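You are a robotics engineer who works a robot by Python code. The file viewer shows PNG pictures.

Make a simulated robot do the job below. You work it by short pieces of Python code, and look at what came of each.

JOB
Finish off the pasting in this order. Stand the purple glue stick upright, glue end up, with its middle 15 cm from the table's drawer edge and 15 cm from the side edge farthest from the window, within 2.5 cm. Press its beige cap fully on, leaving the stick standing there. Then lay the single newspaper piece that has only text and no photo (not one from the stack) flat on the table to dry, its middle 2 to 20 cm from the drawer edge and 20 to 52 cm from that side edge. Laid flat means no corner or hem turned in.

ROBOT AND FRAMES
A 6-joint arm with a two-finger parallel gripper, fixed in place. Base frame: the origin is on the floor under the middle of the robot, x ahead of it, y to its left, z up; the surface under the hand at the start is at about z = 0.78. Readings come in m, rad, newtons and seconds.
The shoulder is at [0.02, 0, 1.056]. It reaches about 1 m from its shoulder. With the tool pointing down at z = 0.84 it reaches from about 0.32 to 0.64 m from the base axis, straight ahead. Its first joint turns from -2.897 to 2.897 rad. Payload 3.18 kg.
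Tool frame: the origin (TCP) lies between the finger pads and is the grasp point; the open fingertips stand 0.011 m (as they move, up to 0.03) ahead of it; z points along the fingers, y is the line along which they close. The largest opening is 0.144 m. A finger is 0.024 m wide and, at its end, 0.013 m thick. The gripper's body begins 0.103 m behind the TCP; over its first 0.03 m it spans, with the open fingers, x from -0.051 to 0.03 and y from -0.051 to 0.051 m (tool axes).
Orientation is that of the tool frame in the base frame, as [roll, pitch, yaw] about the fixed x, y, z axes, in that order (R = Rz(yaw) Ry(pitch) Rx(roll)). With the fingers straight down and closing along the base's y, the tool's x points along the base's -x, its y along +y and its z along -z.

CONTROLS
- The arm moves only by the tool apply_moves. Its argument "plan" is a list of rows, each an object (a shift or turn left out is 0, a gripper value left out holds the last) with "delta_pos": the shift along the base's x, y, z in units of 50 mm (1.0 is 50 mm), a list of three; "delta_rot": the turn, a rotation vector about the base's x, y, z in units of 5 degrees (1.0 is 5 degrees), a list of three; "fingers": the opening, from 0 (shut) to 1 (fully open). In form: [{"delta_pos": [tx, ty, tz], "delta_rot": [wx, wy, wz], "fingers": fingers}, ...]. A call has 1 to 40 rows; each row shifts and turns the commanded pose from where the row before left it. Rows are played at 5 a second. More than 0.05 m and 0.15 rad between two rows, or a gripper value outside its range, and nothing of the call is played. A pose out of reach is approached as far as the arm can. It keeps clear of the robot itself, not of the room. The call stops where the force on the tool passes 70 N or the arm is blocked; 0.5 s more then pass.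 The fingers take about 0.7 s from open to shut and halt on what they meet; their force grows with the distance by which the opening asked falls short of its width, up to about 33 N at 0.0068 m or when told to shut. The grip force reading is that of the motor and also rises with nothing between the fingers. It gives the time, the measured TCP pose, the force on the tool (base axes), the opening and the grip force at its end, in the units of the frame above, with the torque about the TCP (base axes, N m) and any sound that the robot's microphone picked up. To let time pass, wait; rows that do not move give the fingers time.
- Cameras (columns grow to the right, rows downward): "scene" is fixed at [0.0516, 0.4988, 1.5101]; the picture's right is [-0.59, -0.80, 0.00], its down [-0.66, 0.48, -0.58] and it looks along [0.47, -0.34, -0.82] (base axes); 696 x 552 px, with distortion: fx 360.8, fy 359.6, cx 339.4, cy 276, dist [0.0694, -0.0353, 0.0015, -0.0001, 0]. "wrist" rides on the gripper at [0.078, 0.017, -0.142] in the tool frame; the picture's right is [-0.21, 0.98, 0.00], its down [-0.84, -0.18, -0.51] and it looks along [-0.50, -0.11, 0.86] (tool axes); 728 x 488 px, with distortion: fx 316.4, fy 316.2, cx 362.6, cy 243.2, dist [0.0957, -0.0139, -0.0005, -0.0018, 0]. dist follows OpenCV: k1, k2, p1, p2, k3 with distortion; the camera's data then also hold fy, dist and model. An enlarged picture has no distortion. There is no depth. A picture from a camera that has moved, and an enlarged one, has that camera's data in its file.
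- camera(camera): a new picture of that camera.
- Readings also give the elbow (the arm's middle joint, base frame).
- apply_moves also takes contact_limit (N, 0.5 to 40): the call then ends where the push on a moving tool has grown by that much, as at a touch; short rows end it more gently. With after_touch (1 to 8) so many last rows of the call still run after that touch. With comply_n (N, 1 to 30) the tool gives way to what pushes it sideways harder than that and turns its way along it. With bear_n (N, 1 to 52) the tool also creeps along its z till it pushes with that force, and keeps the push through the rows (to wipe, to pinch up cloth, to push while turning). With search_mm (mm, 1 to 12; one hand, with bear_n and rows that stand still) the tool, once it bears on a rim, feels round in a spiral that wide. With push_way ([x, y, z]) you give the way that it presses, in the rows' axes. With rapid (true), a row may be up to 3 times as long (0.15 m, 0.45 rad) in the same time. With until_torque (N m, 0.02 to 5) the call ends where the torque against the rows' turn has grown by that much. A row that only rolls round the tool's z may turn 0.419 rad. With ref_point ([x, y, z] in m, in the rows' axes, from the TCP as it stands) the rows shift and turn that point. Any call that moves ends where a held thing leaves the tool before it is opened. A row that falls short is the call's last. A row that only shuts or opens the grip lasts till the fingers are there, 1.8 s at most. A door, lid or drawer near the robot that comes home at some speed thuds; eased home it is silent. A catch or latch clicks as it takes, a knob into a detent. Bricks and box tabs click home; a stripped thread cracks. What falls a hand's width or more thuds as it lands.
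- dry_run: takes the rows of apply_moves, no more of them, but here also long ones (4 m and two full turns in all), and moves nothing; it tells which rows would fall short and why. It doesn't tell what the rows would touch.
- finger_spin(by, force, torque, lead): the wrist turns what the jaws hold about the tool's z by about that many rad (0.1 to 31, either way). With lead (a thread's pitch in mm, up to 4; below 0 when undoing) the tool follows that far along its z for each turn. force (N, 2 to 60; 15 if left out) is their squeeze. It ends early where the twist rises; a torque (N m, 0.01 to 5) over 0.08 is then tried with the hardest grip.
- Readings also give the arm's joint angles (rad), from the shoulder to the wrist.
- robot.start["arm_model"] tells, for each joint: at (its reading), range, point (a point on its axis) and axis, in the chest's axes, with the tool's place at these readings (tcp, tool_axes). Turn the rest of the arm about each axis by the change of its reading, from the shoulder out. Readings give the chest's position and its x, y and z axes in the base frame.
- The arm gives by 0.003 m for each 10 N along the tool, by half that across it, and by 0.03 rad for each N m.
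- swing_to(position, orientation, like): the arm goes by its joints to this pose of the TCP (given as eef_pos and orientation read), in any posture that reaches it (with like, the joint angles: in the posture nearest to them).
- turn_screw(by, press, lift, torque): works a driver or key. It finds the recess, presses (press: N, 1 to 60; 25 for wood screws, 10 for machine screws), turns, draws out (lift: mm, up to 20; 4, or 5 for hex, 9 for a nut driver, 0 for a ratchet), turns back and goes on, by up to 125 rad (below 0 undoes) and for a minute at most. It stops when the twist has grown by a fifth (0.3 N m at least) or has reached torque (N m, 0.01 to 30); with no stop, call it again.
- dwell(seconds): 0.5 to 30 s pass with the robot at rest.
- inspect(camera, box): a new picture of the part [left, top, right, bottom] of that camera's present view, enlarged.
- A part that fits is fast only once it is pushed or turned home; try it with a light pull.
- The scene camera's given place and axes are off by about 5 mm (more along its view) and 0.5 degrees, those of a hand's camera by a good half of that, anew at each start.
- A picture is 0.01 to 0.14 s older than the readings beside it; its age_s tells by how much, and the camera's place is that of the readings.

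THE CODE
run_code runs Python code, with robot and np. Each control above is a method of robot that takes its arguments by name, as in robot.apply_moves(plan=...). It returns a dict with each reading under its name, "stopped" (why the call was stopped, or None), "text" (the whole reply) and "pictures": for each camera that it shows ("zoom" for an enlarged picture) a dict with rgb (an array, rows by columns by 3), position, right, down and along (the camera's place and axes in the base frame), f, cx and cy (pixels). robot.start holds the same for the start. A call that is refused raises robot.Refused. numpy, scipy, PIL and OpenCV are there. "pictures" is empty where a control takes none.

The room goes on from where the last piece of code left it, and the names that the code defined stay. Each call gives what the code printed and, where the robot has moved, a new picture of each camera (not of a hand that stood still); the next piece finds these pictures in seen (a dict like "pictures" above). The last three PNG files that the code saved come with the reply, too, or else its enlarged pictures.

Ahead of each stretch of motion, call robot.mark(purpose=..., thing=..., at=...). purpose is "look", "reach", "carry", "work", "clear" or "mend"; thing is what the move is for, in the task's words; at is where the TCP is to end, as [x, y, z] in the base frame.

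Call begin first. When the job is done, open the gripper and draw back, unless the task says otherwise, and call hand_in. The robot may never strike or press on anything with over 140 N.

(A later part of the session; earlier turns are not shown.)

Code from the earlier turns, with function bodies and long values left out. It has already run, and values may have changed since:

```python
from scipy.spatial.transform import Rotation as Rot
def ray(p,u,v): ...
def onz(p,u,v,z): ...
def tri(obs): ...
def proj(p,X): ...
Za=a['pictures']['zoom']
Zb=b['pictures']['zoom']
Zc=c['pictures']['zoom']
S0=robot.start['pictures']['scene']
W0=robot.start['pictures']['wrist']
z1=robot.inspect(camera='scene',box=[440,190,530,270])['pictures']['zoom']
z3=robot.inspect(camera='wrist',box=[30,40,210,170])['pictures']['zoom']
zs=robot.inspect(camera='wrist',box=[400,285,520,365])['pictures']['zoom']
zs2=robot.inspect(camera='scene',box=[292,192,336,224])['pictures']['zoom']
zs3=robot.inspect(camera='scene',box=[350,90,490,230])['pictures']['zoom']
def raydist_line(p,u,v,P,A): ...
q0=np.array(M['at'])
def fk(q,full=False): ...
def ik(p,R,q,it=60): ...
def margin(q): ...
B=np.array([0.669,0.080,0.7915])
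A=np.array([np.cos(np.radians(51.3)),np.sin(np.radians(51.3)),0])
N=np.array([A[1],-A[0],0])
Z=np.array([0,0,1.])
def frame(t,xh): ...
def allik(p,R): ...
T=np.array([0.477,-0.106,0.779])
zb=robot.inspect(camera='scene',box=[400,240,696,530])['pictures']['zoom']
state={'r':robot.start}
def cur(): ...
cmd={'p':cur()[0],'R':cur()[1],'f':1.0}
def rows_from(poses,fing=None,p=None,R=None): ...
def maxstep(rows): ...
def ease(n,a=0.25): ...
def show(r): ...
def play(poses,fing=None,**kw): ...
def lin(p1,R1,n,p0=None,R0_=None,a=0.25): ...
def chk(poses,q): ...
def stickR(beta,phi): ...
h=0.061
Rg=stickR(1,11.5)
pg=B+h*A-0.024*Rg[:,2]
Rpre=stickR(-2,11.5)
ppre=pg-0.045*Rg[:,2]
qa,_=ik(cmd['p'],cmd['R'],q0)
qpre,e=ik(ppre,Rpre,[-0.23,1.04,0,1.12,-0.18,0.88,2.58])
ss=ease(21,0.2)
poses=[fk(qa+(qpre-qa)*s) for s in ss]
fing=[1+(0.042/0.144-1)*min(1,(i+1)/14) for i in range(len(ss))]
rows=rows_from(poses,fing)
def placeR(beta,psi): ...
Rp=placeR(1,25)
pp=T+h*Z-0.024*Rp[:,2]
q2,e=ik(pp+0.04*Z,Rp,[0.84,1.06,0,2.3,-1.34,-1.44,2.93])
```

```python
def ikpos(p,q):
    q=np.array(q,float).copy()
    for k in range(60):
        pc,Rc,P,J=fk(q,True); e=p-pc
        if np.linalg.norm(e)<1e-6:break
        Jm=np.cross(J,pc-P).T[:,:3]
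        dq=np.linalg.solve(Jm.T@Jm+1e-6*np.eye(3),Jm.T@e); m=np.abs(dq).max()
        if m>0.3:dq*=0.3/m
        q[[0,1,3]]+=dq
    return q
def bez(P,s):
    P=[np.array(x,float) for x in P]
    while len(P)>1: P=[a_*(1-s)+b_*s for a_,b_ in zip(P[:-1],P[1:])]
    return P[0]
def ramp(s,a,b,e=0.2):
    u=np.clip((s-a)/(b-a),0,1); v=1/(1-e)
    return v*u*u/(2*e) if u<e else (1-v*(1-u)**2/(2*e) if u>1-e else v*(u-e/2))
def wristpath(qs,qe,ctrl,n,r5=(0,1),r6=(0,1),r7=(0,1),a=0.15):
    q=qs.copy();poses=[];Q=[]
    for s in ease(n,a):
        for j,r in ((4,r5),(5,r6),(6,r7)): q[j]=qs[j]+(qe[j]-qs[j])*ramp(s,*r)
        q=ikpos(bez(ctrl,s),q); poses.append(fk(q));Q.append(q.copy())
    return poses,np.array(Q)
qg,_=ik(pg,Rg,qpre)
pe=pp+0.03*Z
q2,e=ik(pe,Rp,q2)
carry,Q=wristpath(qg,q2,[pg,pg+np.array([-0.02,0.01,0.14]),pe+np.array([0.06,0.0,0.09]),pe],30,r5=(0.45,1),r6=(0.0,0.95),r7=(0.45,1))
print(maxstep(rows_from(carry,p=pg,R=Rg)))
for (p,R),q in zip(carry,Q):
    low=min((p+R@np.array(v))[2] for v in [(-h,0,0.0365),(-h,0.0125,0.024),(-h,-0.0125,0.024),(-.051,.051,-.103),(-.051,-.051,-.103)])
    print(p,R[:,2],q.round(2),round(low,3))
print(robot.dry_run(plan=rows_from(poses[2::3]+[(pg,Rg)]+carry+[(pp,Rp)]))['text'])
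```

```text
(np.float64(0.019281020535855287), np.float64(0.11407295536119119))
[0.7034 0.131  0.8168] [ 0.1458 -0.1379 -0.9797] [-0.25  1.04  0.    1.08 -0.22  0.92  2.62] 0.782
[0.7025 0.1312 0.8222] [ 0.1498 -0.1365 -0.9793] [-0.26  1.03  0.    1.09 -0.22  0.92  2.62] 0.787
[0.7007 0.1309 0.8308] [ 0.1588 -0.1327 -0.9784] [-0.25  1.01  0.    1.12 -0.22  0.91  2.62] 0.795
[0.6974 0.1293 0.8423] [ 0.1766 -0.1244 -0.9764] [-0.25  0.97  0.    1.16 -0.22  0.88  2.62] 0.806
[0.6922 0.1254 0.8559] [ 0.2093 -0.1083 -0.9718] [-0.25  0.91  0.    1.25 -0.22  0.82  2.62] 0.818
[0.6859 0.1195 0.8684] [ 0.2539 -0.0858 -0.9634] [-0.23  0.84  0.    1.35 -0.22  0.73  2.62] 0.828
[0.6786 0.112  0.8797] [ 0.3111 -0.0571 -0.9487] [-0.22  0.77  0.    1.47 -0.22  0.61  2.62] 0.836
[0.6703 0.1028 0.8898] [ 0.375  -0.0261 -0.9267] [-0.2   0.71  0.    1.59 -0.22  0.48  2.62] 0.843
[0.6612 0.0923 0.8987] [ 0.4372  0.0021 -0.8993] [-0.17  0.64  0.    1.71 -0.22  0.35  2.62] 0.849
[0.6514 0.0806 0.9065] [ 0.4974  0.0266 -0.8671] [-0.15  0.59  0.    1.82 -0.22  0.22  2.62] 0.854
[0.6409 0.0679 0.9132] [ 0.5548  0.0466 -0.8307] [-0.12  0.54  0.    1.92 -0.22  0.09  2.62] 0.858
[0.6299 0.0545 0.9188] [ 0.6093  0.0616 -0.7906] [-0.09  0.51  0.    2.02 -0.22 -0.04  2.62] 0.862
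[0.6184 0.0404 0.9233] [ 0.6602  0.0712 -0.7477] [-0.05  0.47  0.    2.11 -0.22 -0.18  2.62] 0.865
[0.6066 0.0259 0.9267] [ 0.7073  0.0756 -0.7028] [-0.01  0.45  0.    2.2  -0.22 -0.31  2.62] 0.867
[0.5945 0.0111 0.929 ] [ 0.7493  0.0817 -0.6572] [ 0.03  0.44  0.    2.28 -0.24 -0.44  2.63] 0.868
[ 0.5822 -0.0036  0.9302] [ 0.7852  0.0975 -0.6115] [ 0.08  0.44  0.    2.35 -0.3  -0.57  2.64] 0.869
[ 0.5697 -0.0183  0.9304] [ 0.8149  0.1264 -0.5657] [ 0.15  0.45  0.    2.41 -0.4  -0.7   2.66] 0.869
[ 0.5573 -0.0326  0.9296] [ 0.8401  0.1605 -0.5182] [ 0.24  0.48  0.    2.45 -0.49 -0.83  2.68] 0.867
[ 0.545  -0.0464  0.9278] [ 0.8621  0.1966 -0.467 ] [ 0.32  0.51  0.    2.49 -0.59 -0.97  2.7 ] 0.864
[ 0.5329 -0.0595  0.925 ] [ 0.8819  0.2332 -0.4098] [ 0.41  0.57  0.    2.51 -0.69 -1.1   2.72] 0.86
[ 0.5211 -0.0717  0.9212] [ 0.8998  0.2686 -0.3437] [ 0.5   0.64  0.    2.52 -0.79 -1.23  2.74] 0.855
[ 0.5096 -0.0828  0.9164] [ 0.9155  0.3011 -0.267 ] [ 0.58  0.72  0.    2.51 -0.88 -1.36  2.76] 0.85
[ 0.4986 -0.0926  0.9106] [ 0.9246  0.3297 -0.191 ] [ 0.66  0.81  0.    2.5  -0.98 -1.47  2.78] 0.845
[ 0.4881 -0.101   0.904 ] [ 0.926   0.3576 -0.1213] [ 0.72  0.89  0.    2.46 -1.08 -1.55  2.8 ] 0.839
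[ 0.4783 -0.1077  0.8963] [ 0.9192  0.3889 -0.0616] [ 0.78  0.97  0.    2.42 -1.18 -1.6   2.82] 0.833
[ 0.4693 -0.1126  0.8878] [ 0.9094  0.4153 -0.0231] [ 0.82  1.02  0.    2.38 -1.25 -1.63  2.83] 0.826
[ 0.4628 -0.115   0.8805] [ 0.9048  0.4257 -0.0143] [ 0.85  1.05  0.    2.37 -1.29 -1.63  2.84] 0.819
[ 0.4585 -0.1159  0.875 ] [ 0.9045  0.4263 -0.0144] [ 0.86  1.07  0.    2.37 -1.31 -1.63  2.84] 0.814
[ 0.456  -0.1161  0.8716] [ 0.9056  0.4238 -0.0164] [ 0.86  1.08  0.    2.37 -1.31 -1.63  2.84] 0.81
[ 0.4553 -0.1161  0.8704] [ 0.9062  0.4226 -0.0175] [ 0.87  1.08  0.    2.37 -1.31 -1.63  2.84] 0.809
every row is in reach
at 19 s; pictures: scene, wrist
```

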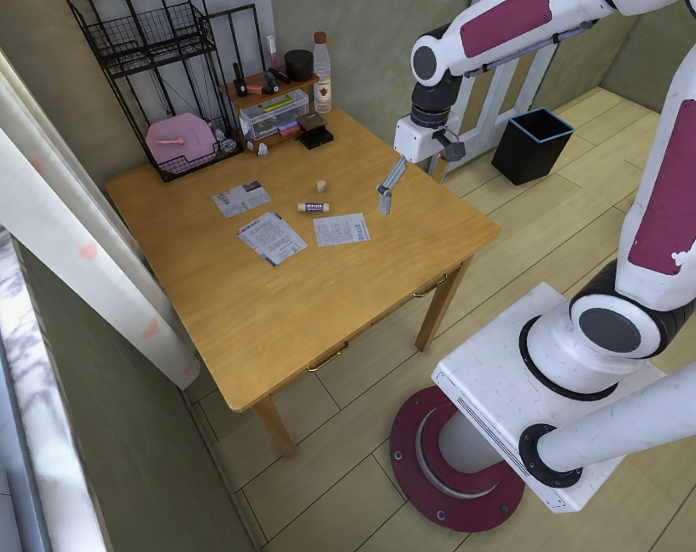

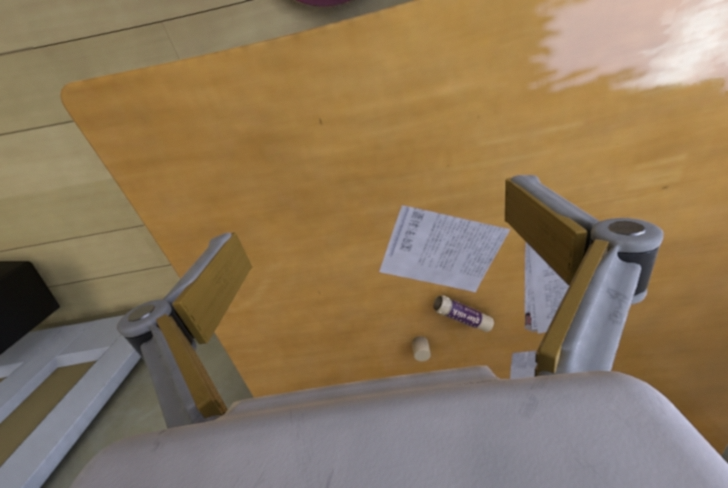

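```python
robot.mark(purpose='reach',thing='purple glue stick',at=[float(x) for x in pg])
r=play(poses,fing)
W1=r['pictures'].get('wrist');S1=r['pictures'].get('scene')
def zoom(cam,X,hw,ref=None):
    p=ref if ref is not None else robot.camera(camera=cam)['pictures'][cam]
    u,v=proj(p,X)[0]; H,Wd=p['rgb'].shape[:2]; hh=hw*H/Wd
    u=np.clip(u,hw,Wd-hw);v=np.clip(v,hh,H-hh)
    return robot.inspect(camera=cam,box=[int(u-hw),int(v-hh),int(u+hw),int(v+hh)])['pictures']['zoom']
w1=zoom('wrist',B+0.05*A+0.02*Z,110)
s1=zoom('scene',B+0.05*A+0.02*Z,45)
s1b=zoom('scene',cur()[0]+0.1*Z,95)
```

```text
clock: 23.6
eef_pos: [0.6957, 0.1383, 0.8586]
orientation: [2.942, -0.034, 0.901]
force: [0.0, -0.7, -0.7]
wrist_torque: [-0.02, 0.01, 0.04]
width: 0.0424
grasp_force: 0.0
joint angles: [-0.255, 0.942, 0.0, 1.159, -0.178, 0.901, 2.601]
elbow: [0.3484, 0.0869, 1.2562]
joints allow a turn about the tool's z of: [0.349, -5.585]
chest position: [-0.0004, 0.0012, 1.0556]
chest axes: [[1.0, 0.0, 0.0], [0.0, 1.0, 0.0], [0.0, 0.0, 1.0]]
stopped: None
err [-0.0015  0.0012 -0.0005] [ 0.0348  0.063  -0.073 ]
at 24 s; pictures: scene, wrist, 022_zoom.png, 024_zoom.png, 026_zoom.png
```

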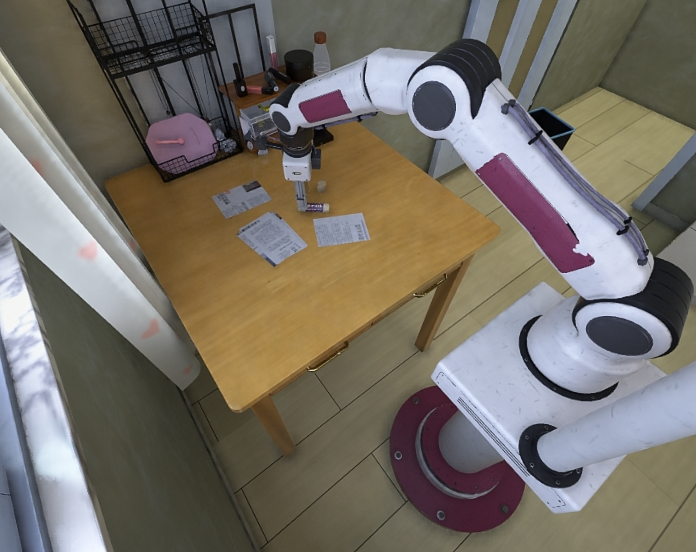

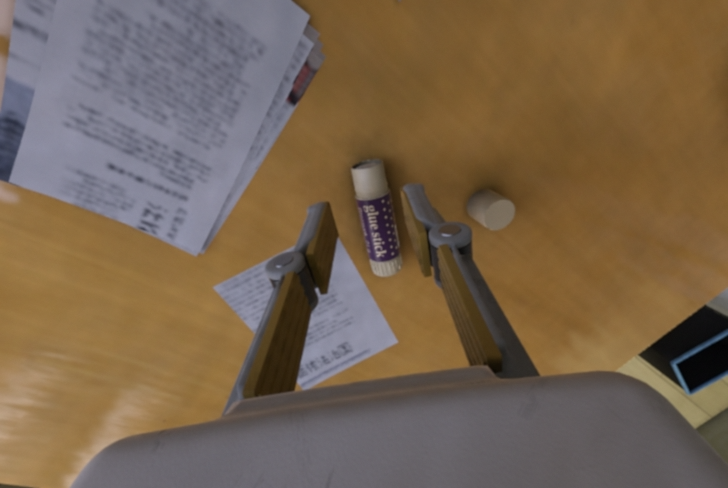

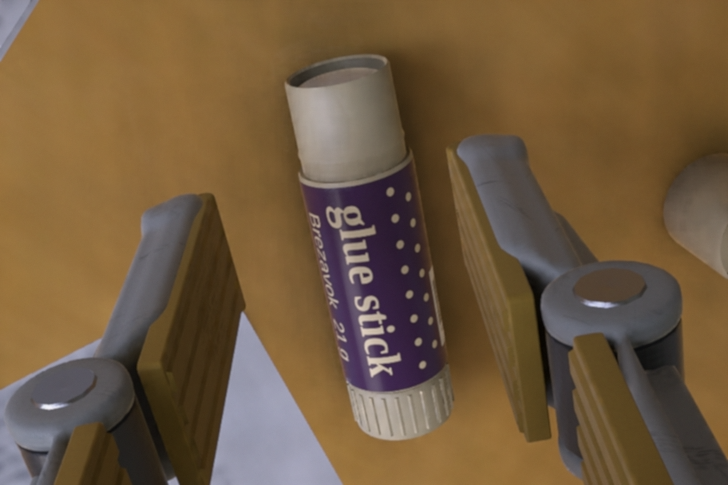

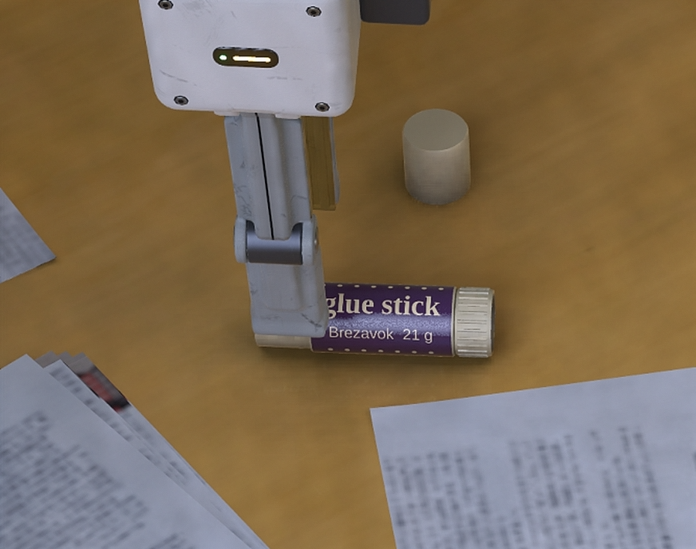

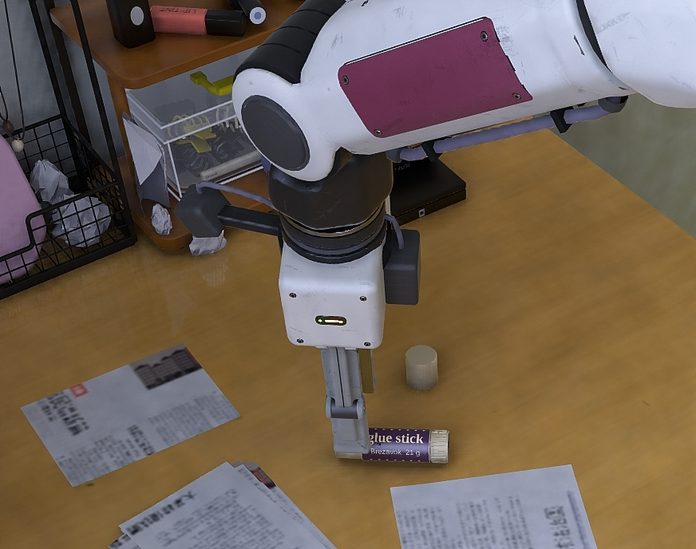

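```python
def totool(p,pose=None):
    pc,Rc=(cur()[:2] if pose is None else pose); q=dict(p)
    q['position']=Rc.T@(np.array(p['position'])-pc)
    for k in ('right','down','along'): q[k]=Rc.T@np.array(p[k])
    return q
def onplane(p,u,v,ax,val):
    o,d=ray(p,u,v); return o+d*(val-o[ax])/d[ax]
pose1=cur()[:2]
wt=totool(w1); print(wt['position'])
print('x=.012',[onplane(wt,u,v,0,0.0115) for u,v in [(213,194),(447,149),(160,372),(510,305)]])
print('y',[onplane(wt,u,v,1,-0.0212) for u,v in [(213,194),(245,308),(160,372)]])
st=totool(s1); print([onplane(st,u,v,1,-0.0342) for u,v in [(252,332),(324,336)]], [onplane(totool(s1b),u,v,1,-0.02) for u,v in [(418,303),(418,265)]])
from scipy.optimize import least_squares
def sd(p,u,v,P,A):
    o,d=ray(p,u,v); n=np.cross(d,A); n/=np.linalg.norm(n); return abs((P-o)@n)
obs=[(w1,299,177,0),(w1,411,151,0),(w1,346,383,0),(w1,448,366,0),(w1,286,86,1),(w1,389,64,1),
     (zs2,360,194,0),(zs2,358,337,0),(zs2,150,195,1),(zs2,150,322,1),(zs2,545,200,0),(zs2,545,343,0),(zs,410,129,0),(zs,372,225,0)]
def res(x):
    a_=np.array([np.cos(x[2]),np.sin(x[2]),0]);P=B+0.04*A+x[0]*N+x[1]*Z
    return [(sd(p,u,v,P,a_)-x[3+k])*(3 if p is w1 else 1)*1000 for p,u,v,k in obs]
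f=least_squares(res,[0,0,np.radians(51.3),0.0125,0.011]);print(f.x,np.degrees(f.x[2]),f.fun)
print('tip',onz(w1,337,71,0.7915),tri([(w1,337,71),(zs,540,238),(zs2,100,257)]))
w1c=zoom('wrist',np.array([0.7535,0.0457,0.792]),60)
```

```text
[ 0.0779  0.0171 -0.1428]
x=.012 [array([ 0.0115, -0.017 ,  0.0269]), array([0.0115, 0.0243, 0.0259]), array([ 0.0115, -0.0186, -0.0301]), array([ 0.0115,  0.0265, -0.0295])]
y [array([ 0.0032, -0.0212,  0.048 ]), array([-0.0225, -0.0212,  0.047 ]), array([ 0.0067, -0.0212, -0.0219])]
[array([ 0.0171, -0.0342,  0.0275]), array([-0.0077, -0.0342,  0.0278])] [array([-0.0463, -0.02  , -0.1198]), array([-0.047, -0.02 , -0.154])]
[ 0.005  -0.0061  0.8844  0.0127  0.0112] 50.67192276662625 [ 0.0865  0.0811 -0.0053  0.1238 -0.2214  0.1869  0.398  -0.4741  0.4015
 -0.2978  0.5018 -0.616   1.7128 -2.3811]
tip [0.7227 0.1397 0.7915] (array([0.7222, 0.1451, 0.7925]), [np.float64(0.005003245558010761), np.float64(0.002516141501839302), np.float64(0.002762597094879133)])
at 27 s; pictures: 029_zoom.png
```

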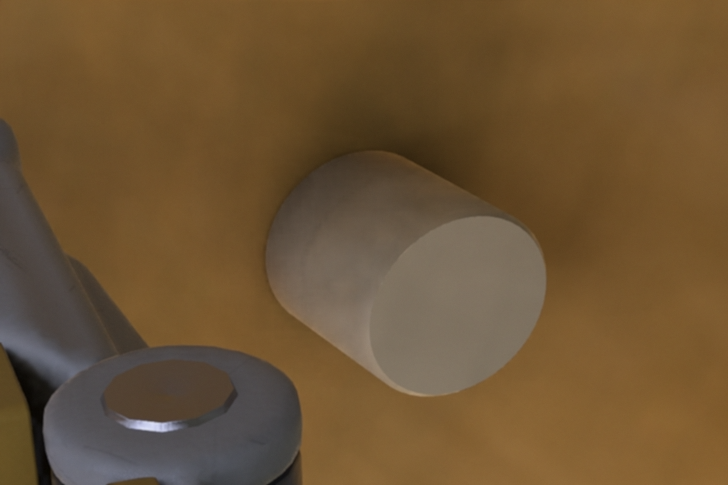

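```python
w1d=robot.inspect(camera='wrist',box=[180,230,420,400])['pictures']['zoom']
w1e=robot.inspect(camera='wrist',box=[250,170,490,330])['pictures']['zoom']
s1c=robot.inspect(camera='scene',box=[230,195,380,275])['pictures']['zoom']
```

```text
at 30 s; pictures: 030_zoom.png, 031_zoom.png, 032_zoom.png
```

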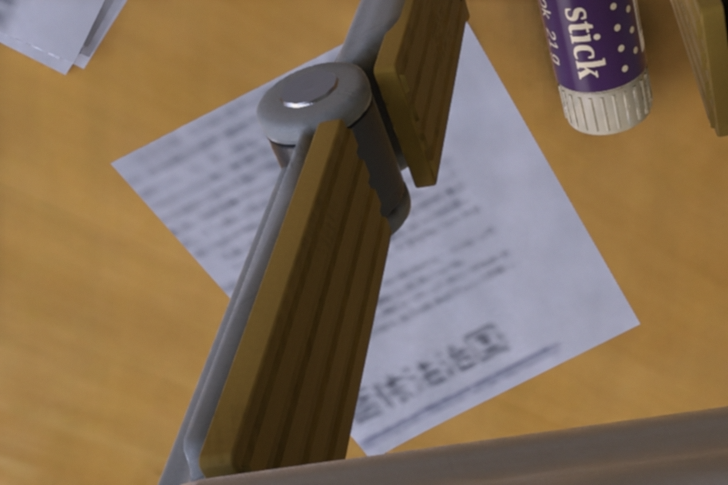

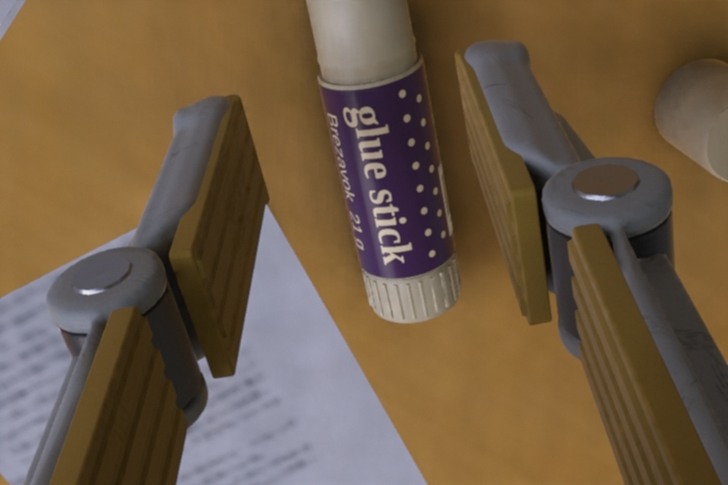

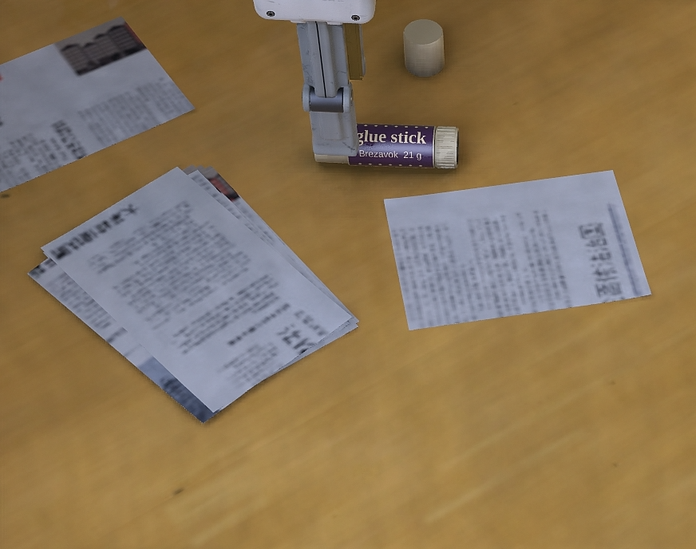

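```python
pose0=(np.array(robot.start['eef_pos']),Rot.from_euler('xyz',robot.start['orientation']).as_matrix())
def iswrist(p): return np.linalg.norm(np.array(p['position'])-S0['position'])>0.01
def corr(p,x=None):
    x=CAL if x is None else x
    c=x[:6] if iswrist(p) else x[6:12]
    Rc=np.c_[p['right'],p['down'],p['along']]; q=dict(p)
    q['position']=np.array(p['position'])+Rc@c[:3]; Rn=Rc@Rot.from_rotvec(c[3:]).as_matrix()
    q['right'],q['down'],q['along']=Rn.T; return q
WP={'P1':[(Za,412,251),(Zb,384,262),(s1c,384,199),(s1,370,408)],
'P2':[(Za,594,228),(Zb,138,210),(w1d,640,323),(s1c,612,170)],
'P3':[(Za,623,326),(Zb,197,39),(s1c,651,295)],
'P4':[(Za,432,354),(Zb,469,101),(w1d,111,163),(s1c,409,330)],
'K1':[(s1c,178,167),(W1,310,16)],'K2':[(s1c,352,316),(w1d,66,74)],'K3':[(s1c,214,412),(W1,8,181)],
'cap':[(Zc,360,168),(zs,141,428),(w1c,458,306),(s1,436,130)],
'idot':[(zs2,408,219),(zs,362,192),(w1,372,304)]}
names=list(WP)
# tool params: xw, zt42, zt143, xp, dyp, dzp, dw, ztable
def toolobs(g):
    xw,z1_,z0_,xp,dyp,dzp,dw=g[:7]; a_=0.0212+dw;b_=0.0717+dw
    return [(w1e,pose1,(xw,-a_,z1_),240,96,1),(w1e,pose1,(-xw,-a_,z1_),269,201,1),(w1e,pose1,(xw,a_,z1_),455,53,1),
     (w1e,pose1,(xp,-a_-dyp,z1_-dzp),101,272,1),(w1e,pose1,(xp,a_+dyp,z1_-dzp),606,180,1),
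     (W0,pose0,(xw,-b_,z0_),235,233,2),(W0,pose0,(-xw,-b_,z0_),252,267,2),(W0,pose0,(xw,b_,z0_),506,179,2),(W0,pose0,(-xw,b_,z0_),504,220,2),
     (W0,pose0,(xp,-b_-dyp,z0_-dzp),141,312,2),(W0,pose0,(xp,b_+dyp,z0_-dzp),627,227,2),
     (s1,pose1,(0,-a_-0.013,z1_),288,335,3),(zs3,pose0,(xw,-b_,z0_),429,369,2),(zs3,pose0,(-xw,-b_,z0_),398,346,2),(zs3,pose0,(xp,b_+dyp,z0_-dzp),224,404,2)]
def rerr(p,u,v,X):
    o,d=ray(p,u,v); w=(X-o); w=w/np.linalg.norm(w); e=w-d
    return np.array([e@p['right'],e@p['down']])/0.0012
def bres(x):
    r=list(x[:3]/0.003)+list(x[3:6]/0.005)+list(x[6:9]/np.array([.005,.005,.008]))+list(x[9:12]/0.009)
    g=x[12:20];X=x[20:].reshape(-1,3)
    r+=[(g[0]-0.011)/0.001,(g[2]-0.011)/0.001,(g[1]-0.0285)/0.001,g[6]/0.0007,(g[7]-0.78)/0.005]
    for n,Xi in zip(names,X):
        for p,u,v in WP[n]: r+=list(rerr(corr(p,x),u,v,Xi)/(2 if 'dist' in p else 1))
        if n[0]=='P': r.append((Xi[2]-g[7])/0.0003)
    for p,ps,t,u,v,sg in toolobs(g): r+=list(rerr(corr(p,x),u,v,ps[0]+ps[1]@np.array(t))/sg)
    return np.array(r)
x0=np.r_[np.zeros(12),0.011,0.0285,0.011,0.014,0.014,0.055,0,0.779,np.array([tri(WP[n])[0] for n in names]).ravel()]
f=least_squares(bres,x0,x_scale=0.001,loss='soft_l1'); CAL=f.x[:12]
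print(CAL,f.x[12:20]);print(dict(zip(names,f.x[20:].reshape(-1,3))));print(f.fun.round(1))
print('sd',np.sqrt(np.diag(np.linalg.inv(f.jac.T@f.jac)))[:26])
def res(x):
    a_=np.array([np.cos(x[2]),np.sin(x[2]),0]);P=B+0.04*A+x[0]*N+x[1]*Z
    return [(sd(corr(p),u,v,P,a_)-x[3+k])*(3 if p is w1 else 1)*1000 for p,u,v,k in obs]
f2=least_squares(res,[0,0,np.radians(51.3),0.0125,0.011]);print(f2.x,np.degrees(f2.x[2]),f2.fun)
print('tip',onz(corr(w1),337,71,0.7915+f2.x[1]),tri([(corr(w1),337,71),(corr(zs),540,238),(corr(zs2),100,257)]),tri([(corr(zs),237,115),(corr(zs2),581,272)]))
```

```text
Traceback (most recent call last):
  File "code13", line 38, in <module>
    x0=np.r_[np.zeros(12),0.011,0.0285,0.011,0.014,0.014,0.055,0,0.779,np.array([tri(WP[n])[0] for n in names]).ravel()]
                                                                                 ~~~^^^^^^^
  File "code2", line 19, in tri
    o,d=ray(p,u,v);M=np.eye(3)-np.outer(d,d);A+=M;b+=M@o;R.append((o,M))
        ~~~^^^^^^^
  File "code2", line 6, in ray
    f=p['f']; fy=p.get('fy',f)
      ~^^^^^
TypeError: 'NoneType' object is not subscriptable
at 30 s; pictures: none, as the robot has not moved
```

```python
W1=robot.camera(camera='wrist')['pictures']['wrist']
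WP['K1']=[(s1c,178,167),(W1,310,16)];WP['K3']=[(s1c,214,412),(W1,8,181)]
x0=np.r_[np.zeros(12),0.011,0.0285,0.011,0.014,0.014,0.055,0,0.779,np.array([tri(WP[n])[0] for n in names]).ravel()]
f=least_squares(bres,x0,x_scale=0.001,loss='soft_l1'); CAL=f.x[:12]
print(CAL,f.x[12:20]);print(dict(zip(names,f.x[20:].reshape(-1,3))));print(f.fun.round(1))
print('sd',np.sqrt(np.diag(np.linalg.inv(f.jac.T@f.jac)))[:26])
def res(x):
    a_=np.array([np.cos(x[2]),np.sin(x[2]),0]);P=B+0.04*A+x[0]*N+x[1]*Z
    return [(sd(corr(p),u,v,P,a_)-x[3+k])*(3 if p is w1 else 1)*1000 for p,u,v,k in obs]
f2=least_squares(res,[0,0,np.radians(51.3),0.0125,0.011]);print(f2.x,np.degrees(f2.x[2]),f2.fun)
print('tip',onz(corr(w1),337,71,0.7915+f2.x[1]),tri([(corr(w1),337,71),(corr(zs),540,238),(corr(zs2),100,257)]),tri([(corr(zs),237,115),(corr(zs2),581,272)]))
```

```text
[-0.0041 -0.     -0.0008  0.0015  0.0005 -0.0014  0.0041 -0.0005 -0.0007
 -0.0013  0.0005 -0.0022] [ 0.0117  0.029   0.0107  0.0129  0.0143  0.059  -0.0002  0.7777]
{'P1': array([0.6678, 0.1313, 0.7777]), 'P2': array([0.6055, 0.0049, 0.7776]), 'P3': array([0.5139, 0.05  , 0.7777]), 'P4': array([0.5745, 0.176 , 0.7777]), 'K1': array([0.7638, 0.2172, 0.7779]), 'K2': array([0.5966, 0.1981, 0.7843]), 'K3': array([0.587 , 0.2964, 0.781 ]), 'cap': array([0.752 , 0.0423, 0.8037]), 'idot': array([0.6865, 0.1068, 0.8004])}
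[-1.4 -0.  -0.3  0.3  0.1 -0.3  0.8 -0.1 -0.1 -0.1  0.1 -0.2  0.7 -0.3
  0.5 -0.3 -0.5 -0.3 -0.  -0.5 -0.3 -0.3  0.  -0.2 -0.   0.1 -0.5 -0.
  0.1  0.4 -0.1  0.3  0.4  0.  -0.3 -0.1  0.5 -0.2  0.  -0.3 -0.   0.1
  0.3  0.1  0.3 -0.1  0.  -0.1  0.4 -0.3  0.   0.2 -0.  -0.  -0.1  1.4
 -0.4 -0.2 -0.2 -0.2  0.   0.1  0.1  0.3 -0.1 -0.2  0.5 -0.4 -0.1  0.2
 -0.4 -4.3  2.2  8.8 -2.4  1.7  0.3 -0.1  0.1  0.5 -0.8  0.8  0.   0.3
  0.3  0.3  0.1 -2.3 -0.2 -2.5  0.5 -2.6  0.1 -1.4  1.  -2.5 -0.4 -2.4
 -0.3  0.2 -0.1 -0.1 -0.3  0.2 -0.1  0.6 -0.1]
sd [0.0004 0.0006 0.0016 0.0025 0.0018 0.0017 0.0042 0.0034 0.0038 0.0035
 0.0043 0.0037 0.0002 0.0008 0.0008 0.001  0.0005 0.0016 0.0003 0.0014
 0.0008 0.0007 0.0014 0.0004 0.0005 0.0014]
[ 0.0006 -0.0023  0.8859  0.0125  0.011 ] 50.75579274168727 [ 0.1374 -0.0716  0.0215 -0.0263 -0.1535  0.0329  0.0511  0.1703 -0.0142
  0.3761  0.1985 -0.0146 -0.5376 -0.0511]
tip [0.7206 0.1427 0.7892] (array([0.7206, 0.144 , 0.7905]), [np.float64(0.0009309650129059862), np.float64(0.0003992544146382595), np.float64(0.0006615859506792856)]) (array([0.6675, 0.0767, 0.7893]), [np.float64(0.0002687629112899265), np.float64(0.0002687629112898167)])
at 34 s; pictures: none, as the robot has not moved
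```

```python
Pm=B+0.04*A+0.0005*N
A=np.array([np.cos(np.radians(51.0)),np.sin(np.radians(51.0)),0]);N=np.array([A[1],-A[0],0])
B=Pm+((np.array([0.6675,0.0767,0])-Pm)@A)*A;B[2]=0.7900
Rg=stickR(1,11.5); pg=B+h*A-0.024*Rg[:,2]
bias=cur()[0]-cmd['p']; print(B,pg,bias)
robot.mark(purpose='reach',thing='purple glue stick',at=[float(x) for x in pg])
ps=lin(pg-0.7*bias,Rg,9); chk(ps,cur()[2])
r=play(ps,contact_limit=4)
pose2=cur()[:2]
w2=zoom('wrist',B+0.05*A+0.01*Z,110)
s2=zoom('scene',B+0.05*A+0.01*Z,40)
```

```text
[0.667  0.0771 0.79  ] [0.702  0.1278 0.8135] [-0.0015  0.0012 -0.0005]
min margin [2.6091 1.0145 1.0497 2.6462 0.0436 0.3757] max dq [0.0006 0.0156 0.     0.0118 0.0058 0.0031 0.0045]
clock: 36.5
eef_pos: [0.7019, 0.1273, 0.8143]
orientation: [2.942, 0.012, 0.885]
force: [0.2, -0.7, 0.8]
wrist_torque: [0.01, 0.02, 0.04]
width: 0.0424
grasp_force: 0.1
joint angles: [-0.248, 1.038, 0.0, 1.093, -0.211, 0.911, 2.627]
elbow: [0.3682, 0.0884, 1.2233]
joints allow a turn about the tool's z of: [0.349, -5.585]
chest position: [-0.0004, 0.0012, 1.0556]
chest axes: [[1.0, 0.0, 0.0], [0.0, 1.0, 0.0], [0.0, 0.0, 1.0]]
stopped in row 9: the force on the tool changed by as much as was asked; the commanded pose now lies on the row's line, as far along as the tool got
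stopped: stopped in row 9: the force on the tool changed by as much as was asked; the commanded pose now lies on the row's line, as far along as the tool got
err [-0.0011  0.0003  0.0004] [ 0.2681 -0.134  -0.0948]
at 36 s; pictures: scene, wrist, 036_zoom.png, 038_zoom.png
```

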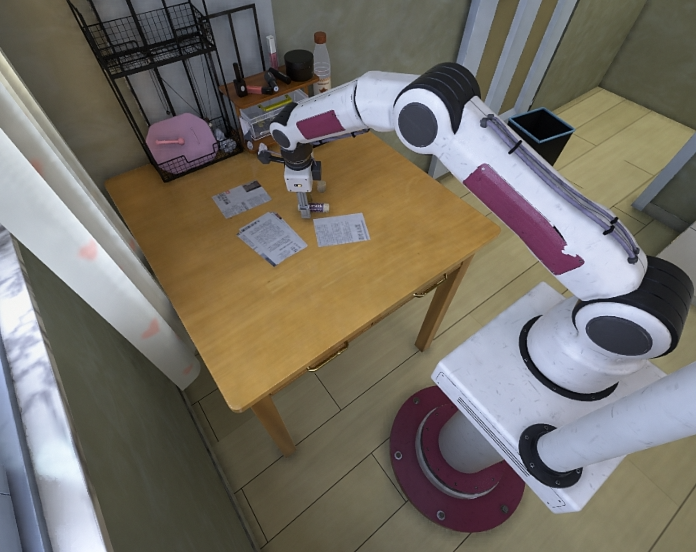

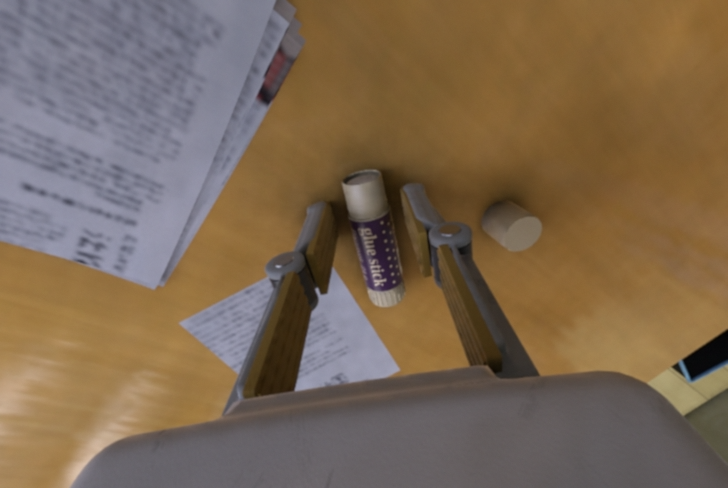

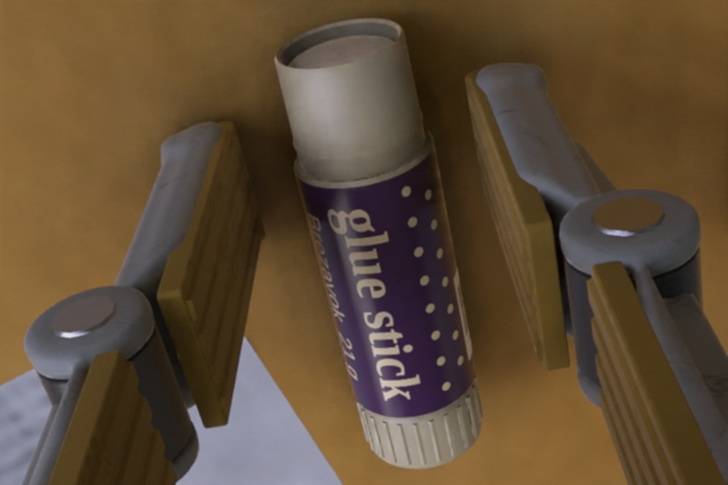

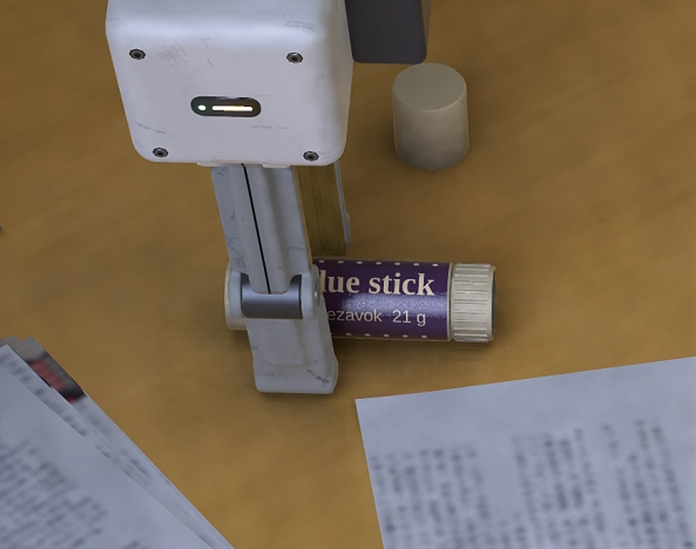

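```python
here=(cmd['p'].copy(),cmd['R'].copy())
r=play([here]*3,[0.032/0.144,0.025/0.144,0.020/0.144])
pose3=cur()[:2]
w3=zoom('wrist',B+0.05*A+0.01*Z,110)
s3=zoom('scene',B+0.05*A+0.01*Z,40)
```

```text
clock: 41.3
eef_pos: [0.7017, 0.1274, 0.8145]
orientation: [2.943, 0.019, 0.885]
force: [-0.4, -0.4, -0.1]
mean force: [0.06, -0.33, 0.45]
wrist_torque: [0.0, -0.02, 0.05]
width: 0.0247
grasp_force: 18.3
joint angles: [-0.251, 1.042, 0.0, 1.086, -0.216, 0.922, 2.63]
elbow: [0.367, 0.0866, 1.2235]
joints allow a turn about the tool's z of: [0.349, -5.585]
chest position: [-0.0004, 0.0012, 1.0556]
chest axes: [[1.0, 0.0, 0.0], [0.0, 1.0, 0.0], [0.0, 0.0, 1.0]]
stopped: None
err [-0.0002  0.0001  0.0002] [-0.2741  0.2983 -0.0009]
at 41 s; pictures: scene, wrist, 042_zoom.png, 044_zoom.png
```

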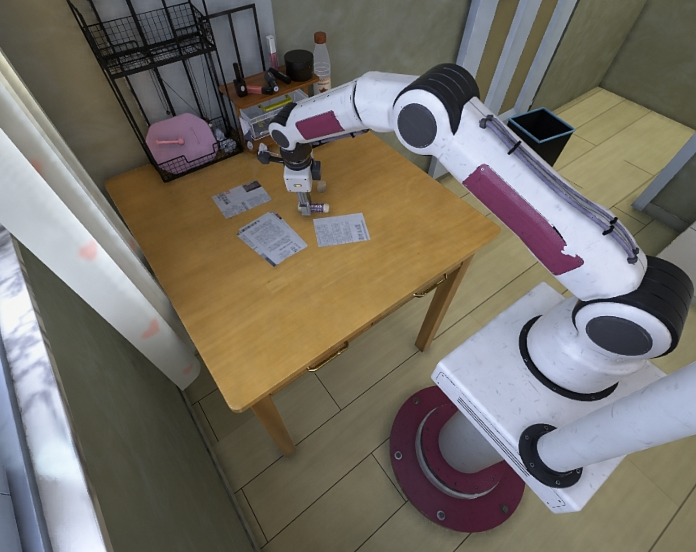

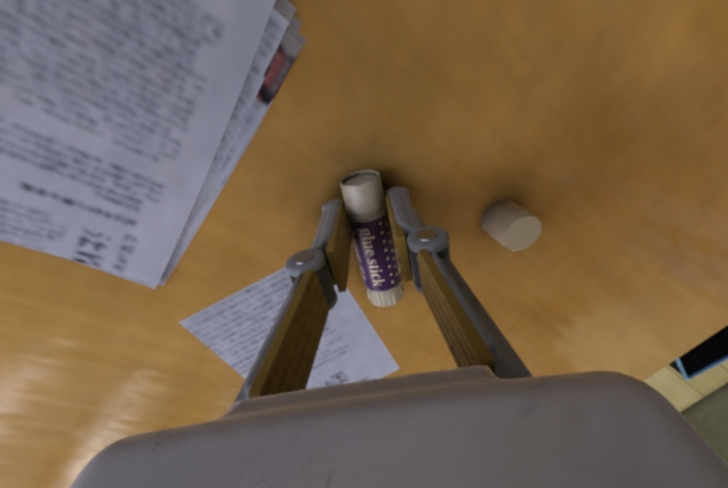

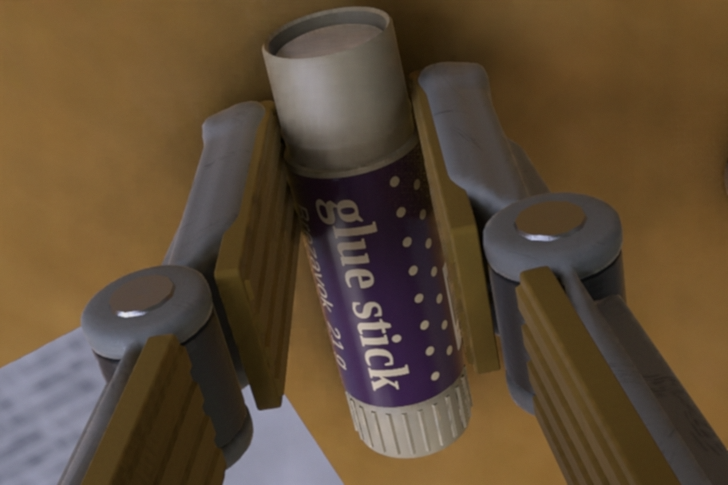

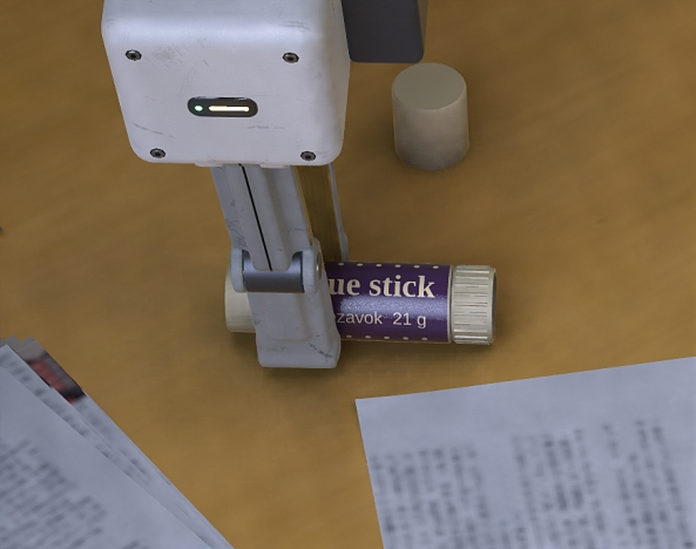

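```python
fx=np.mean([onz(corr(p),u,v,0.778)[0] for p,u,v in [(z3,200,168),(z3,566,73),(z3,727,33),(z1,280,412)]])
sy=np.mean([onz(corr(p),u,v,0.778)[1] for p,u,v in [(z3,199,308),(z3,308,484),(z1,184,55),(z1,353,181)]])
print(fx,sy)
T=np.array([fx+0.15,sy+0.15,0.779])
pc,Rc,qc=cur()
At=Rc.T@A; Bt=Rc.T@(np.r_[B[:2],0.7915]-pc); print(At,Bt)
Rp=placeR(1.05,25); pp=T-Rp@np.array([Bt[0],0,Bt[2]]); pe=pp+0.02*Z
qg,_=ik(cmd['p'],cmd['R'],qc); q2,e=ik(pe,Rp,q2)
p_=cmd['p']
carry,Q=wristpath(qg,q2,[p_,p_+np.array([-0.025,0.01,0.13]),pe+np.array([0.05,0.0,0.08]),pe],30,r5=(0.45,1),r6=(0.0,0.95),r7=(0.45,1))
print(maxstep(rows_from(carry)),np.array([margin(q) for q in Q]).min(0))
d=robot.dry_run(plan=rows_from(carry+[(pp,Rp)]))['text'];print(d)
if d.startswith('every row'):
    robot.mark(purpose='carry',thing='purple glue stick',at=[float(x) for x in pp])
    r=play(carry)
    pose4=cur()[:2]
    w4=zoom('wrist',cur()[0]+cur()[1]@np.array([-0.01,0,0.015]),110)
    s4=zoom('scene',T+0.06*Z,45)
```

```text
0.3261679993393441 -0.2611339367488023
[ 0.9998 -0.0013 -0.0196] [-0.0605  0.0002  0.0247]
(np.float64(0.019334528496711335), np.float64(0.1160841076996203)) [1.9842 0.9505 0.0455 1.5417 0.0526 0.1598]
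every row is in reach
clock: 51.2
eef_pos: [0.4548, -0.12, 0.861]
orientation: [3.074, -1.546, 0.504]
force: [0.1, 0.1, -0.1]
wrist_torque: [-0.01, 0.03, -0.01]
width: 0.0247
grasp_force: 17.8
joint angles: [0.874, 1.101, 0.0, 2.347, -1.316, -1.625, 2.841]
elbow: [0.2532, -0.2835, 1.1985]
joints allow a turn about the tool's z of: [0.175, -5.76]
chest position: [-0.0004, 0.0012, 1.0556]
chest axes: [[1.0, 0.0, 0.0], [0.0, 1.0, 0.0], [0.0, 0.0, 1.0]]
stopped: None
err [-0.      0.0011  0.0011] [-0.2423  0.2925  0.0052]
at 51 s; pictures: scene, wrist, 049_zoom.png, 051_zoom.png
```

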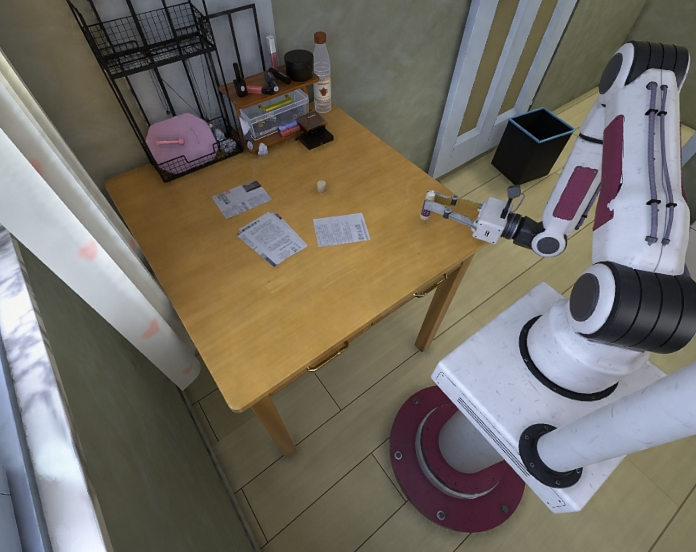

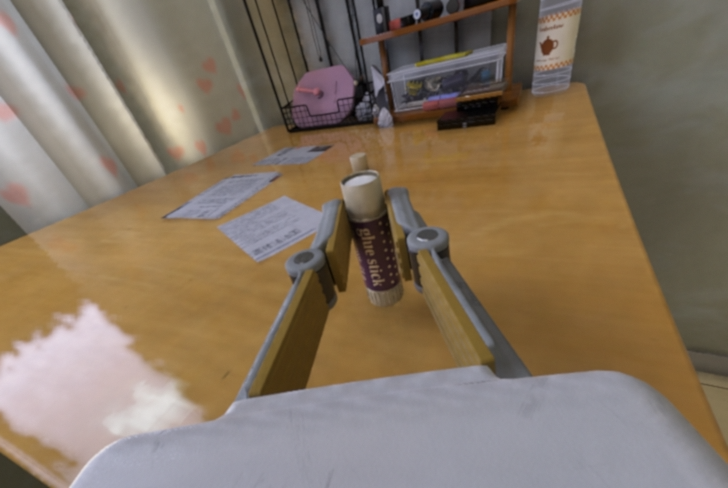

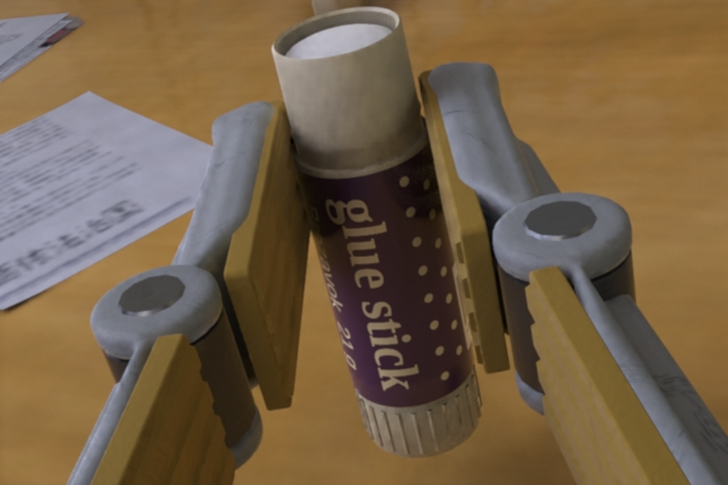

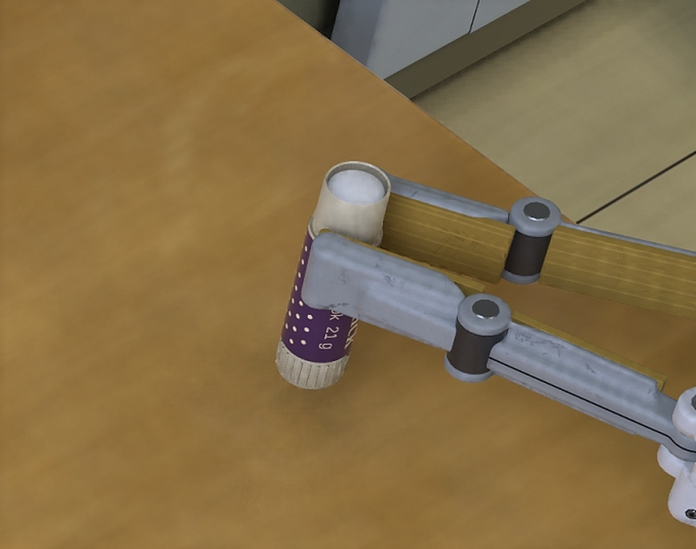

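```python
print('top',tri([(corr(w4),336,34),(corr(s4),357,183)]), 'axis now',cur()[1]@At)
pc,Rc,qc=cur()
dR=Rp@Rc.T
ps=lin(cmd['p']+(pp-pc)-0.0025*Z,dR@cmd['R'],10,a=0.4)
r=play(ps,contact_limit=2.5)
print('axis',cur()[1]@At,'base',cur()[0]+cur()[1]@Bt)
pose5=cur()[:2]
w5=zoom('wrist',cur()[0]+cur()[1]@np.array([-0.01,0,0.015]),110)
s5=zoom('scene',T+0.06*Z,45)
```

```text
top (array([ 0.4766, -0.1072,  0.885 ]), [np.float64(0.0010913684289809516), np.float64(0.0010913684289806068)]) axis now [0.0034 0.0048 1.    ]
clock: 56.9
eef_pos: [0.4559, -0.1218, 0.8417]
orientation: [-2.965, -1.554, 0.252]
force: [0.1, 0.8, 1.8]
wrist_torque: [0.04, -0.03, 0.0]
width: 0.0247
grasp_force: 18.5
joint angles: [0.876, 1.164, 0.0, 2.313, -1.312, -1.642, 2.82]
elbow: [0.2607, -0.2879, 1.1775]
joints allow a turn about the tool's z of: [0.175, -5.76]
chest position: [-0.0004, 0.0012, 1.0556]
chest axes: [[1.0, 0.0, 0.0], [0.0, 1.0, 0.0], [0.0, 0.0, 1.0]]
stopped in row 9: the force on the tool changed by as much as was asked; the commanded pose now lies on the row's line, as far along as the tool got
stopped: stopped in row 9: the force on the tool changed by as much as was asked; the commanded pose now lies on the row's line, as far along as the tool got
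err [0.0011 0.0004 0.0054] [-0.0446  0.2711 -0.4394]
axis [-0.0021 -0.0028  1.    ] base [ 0.4774 -0.1119  0.7808]
at 57 s; pictures: scene, wrist, 055_zoom.png, 057_zoom.png
```

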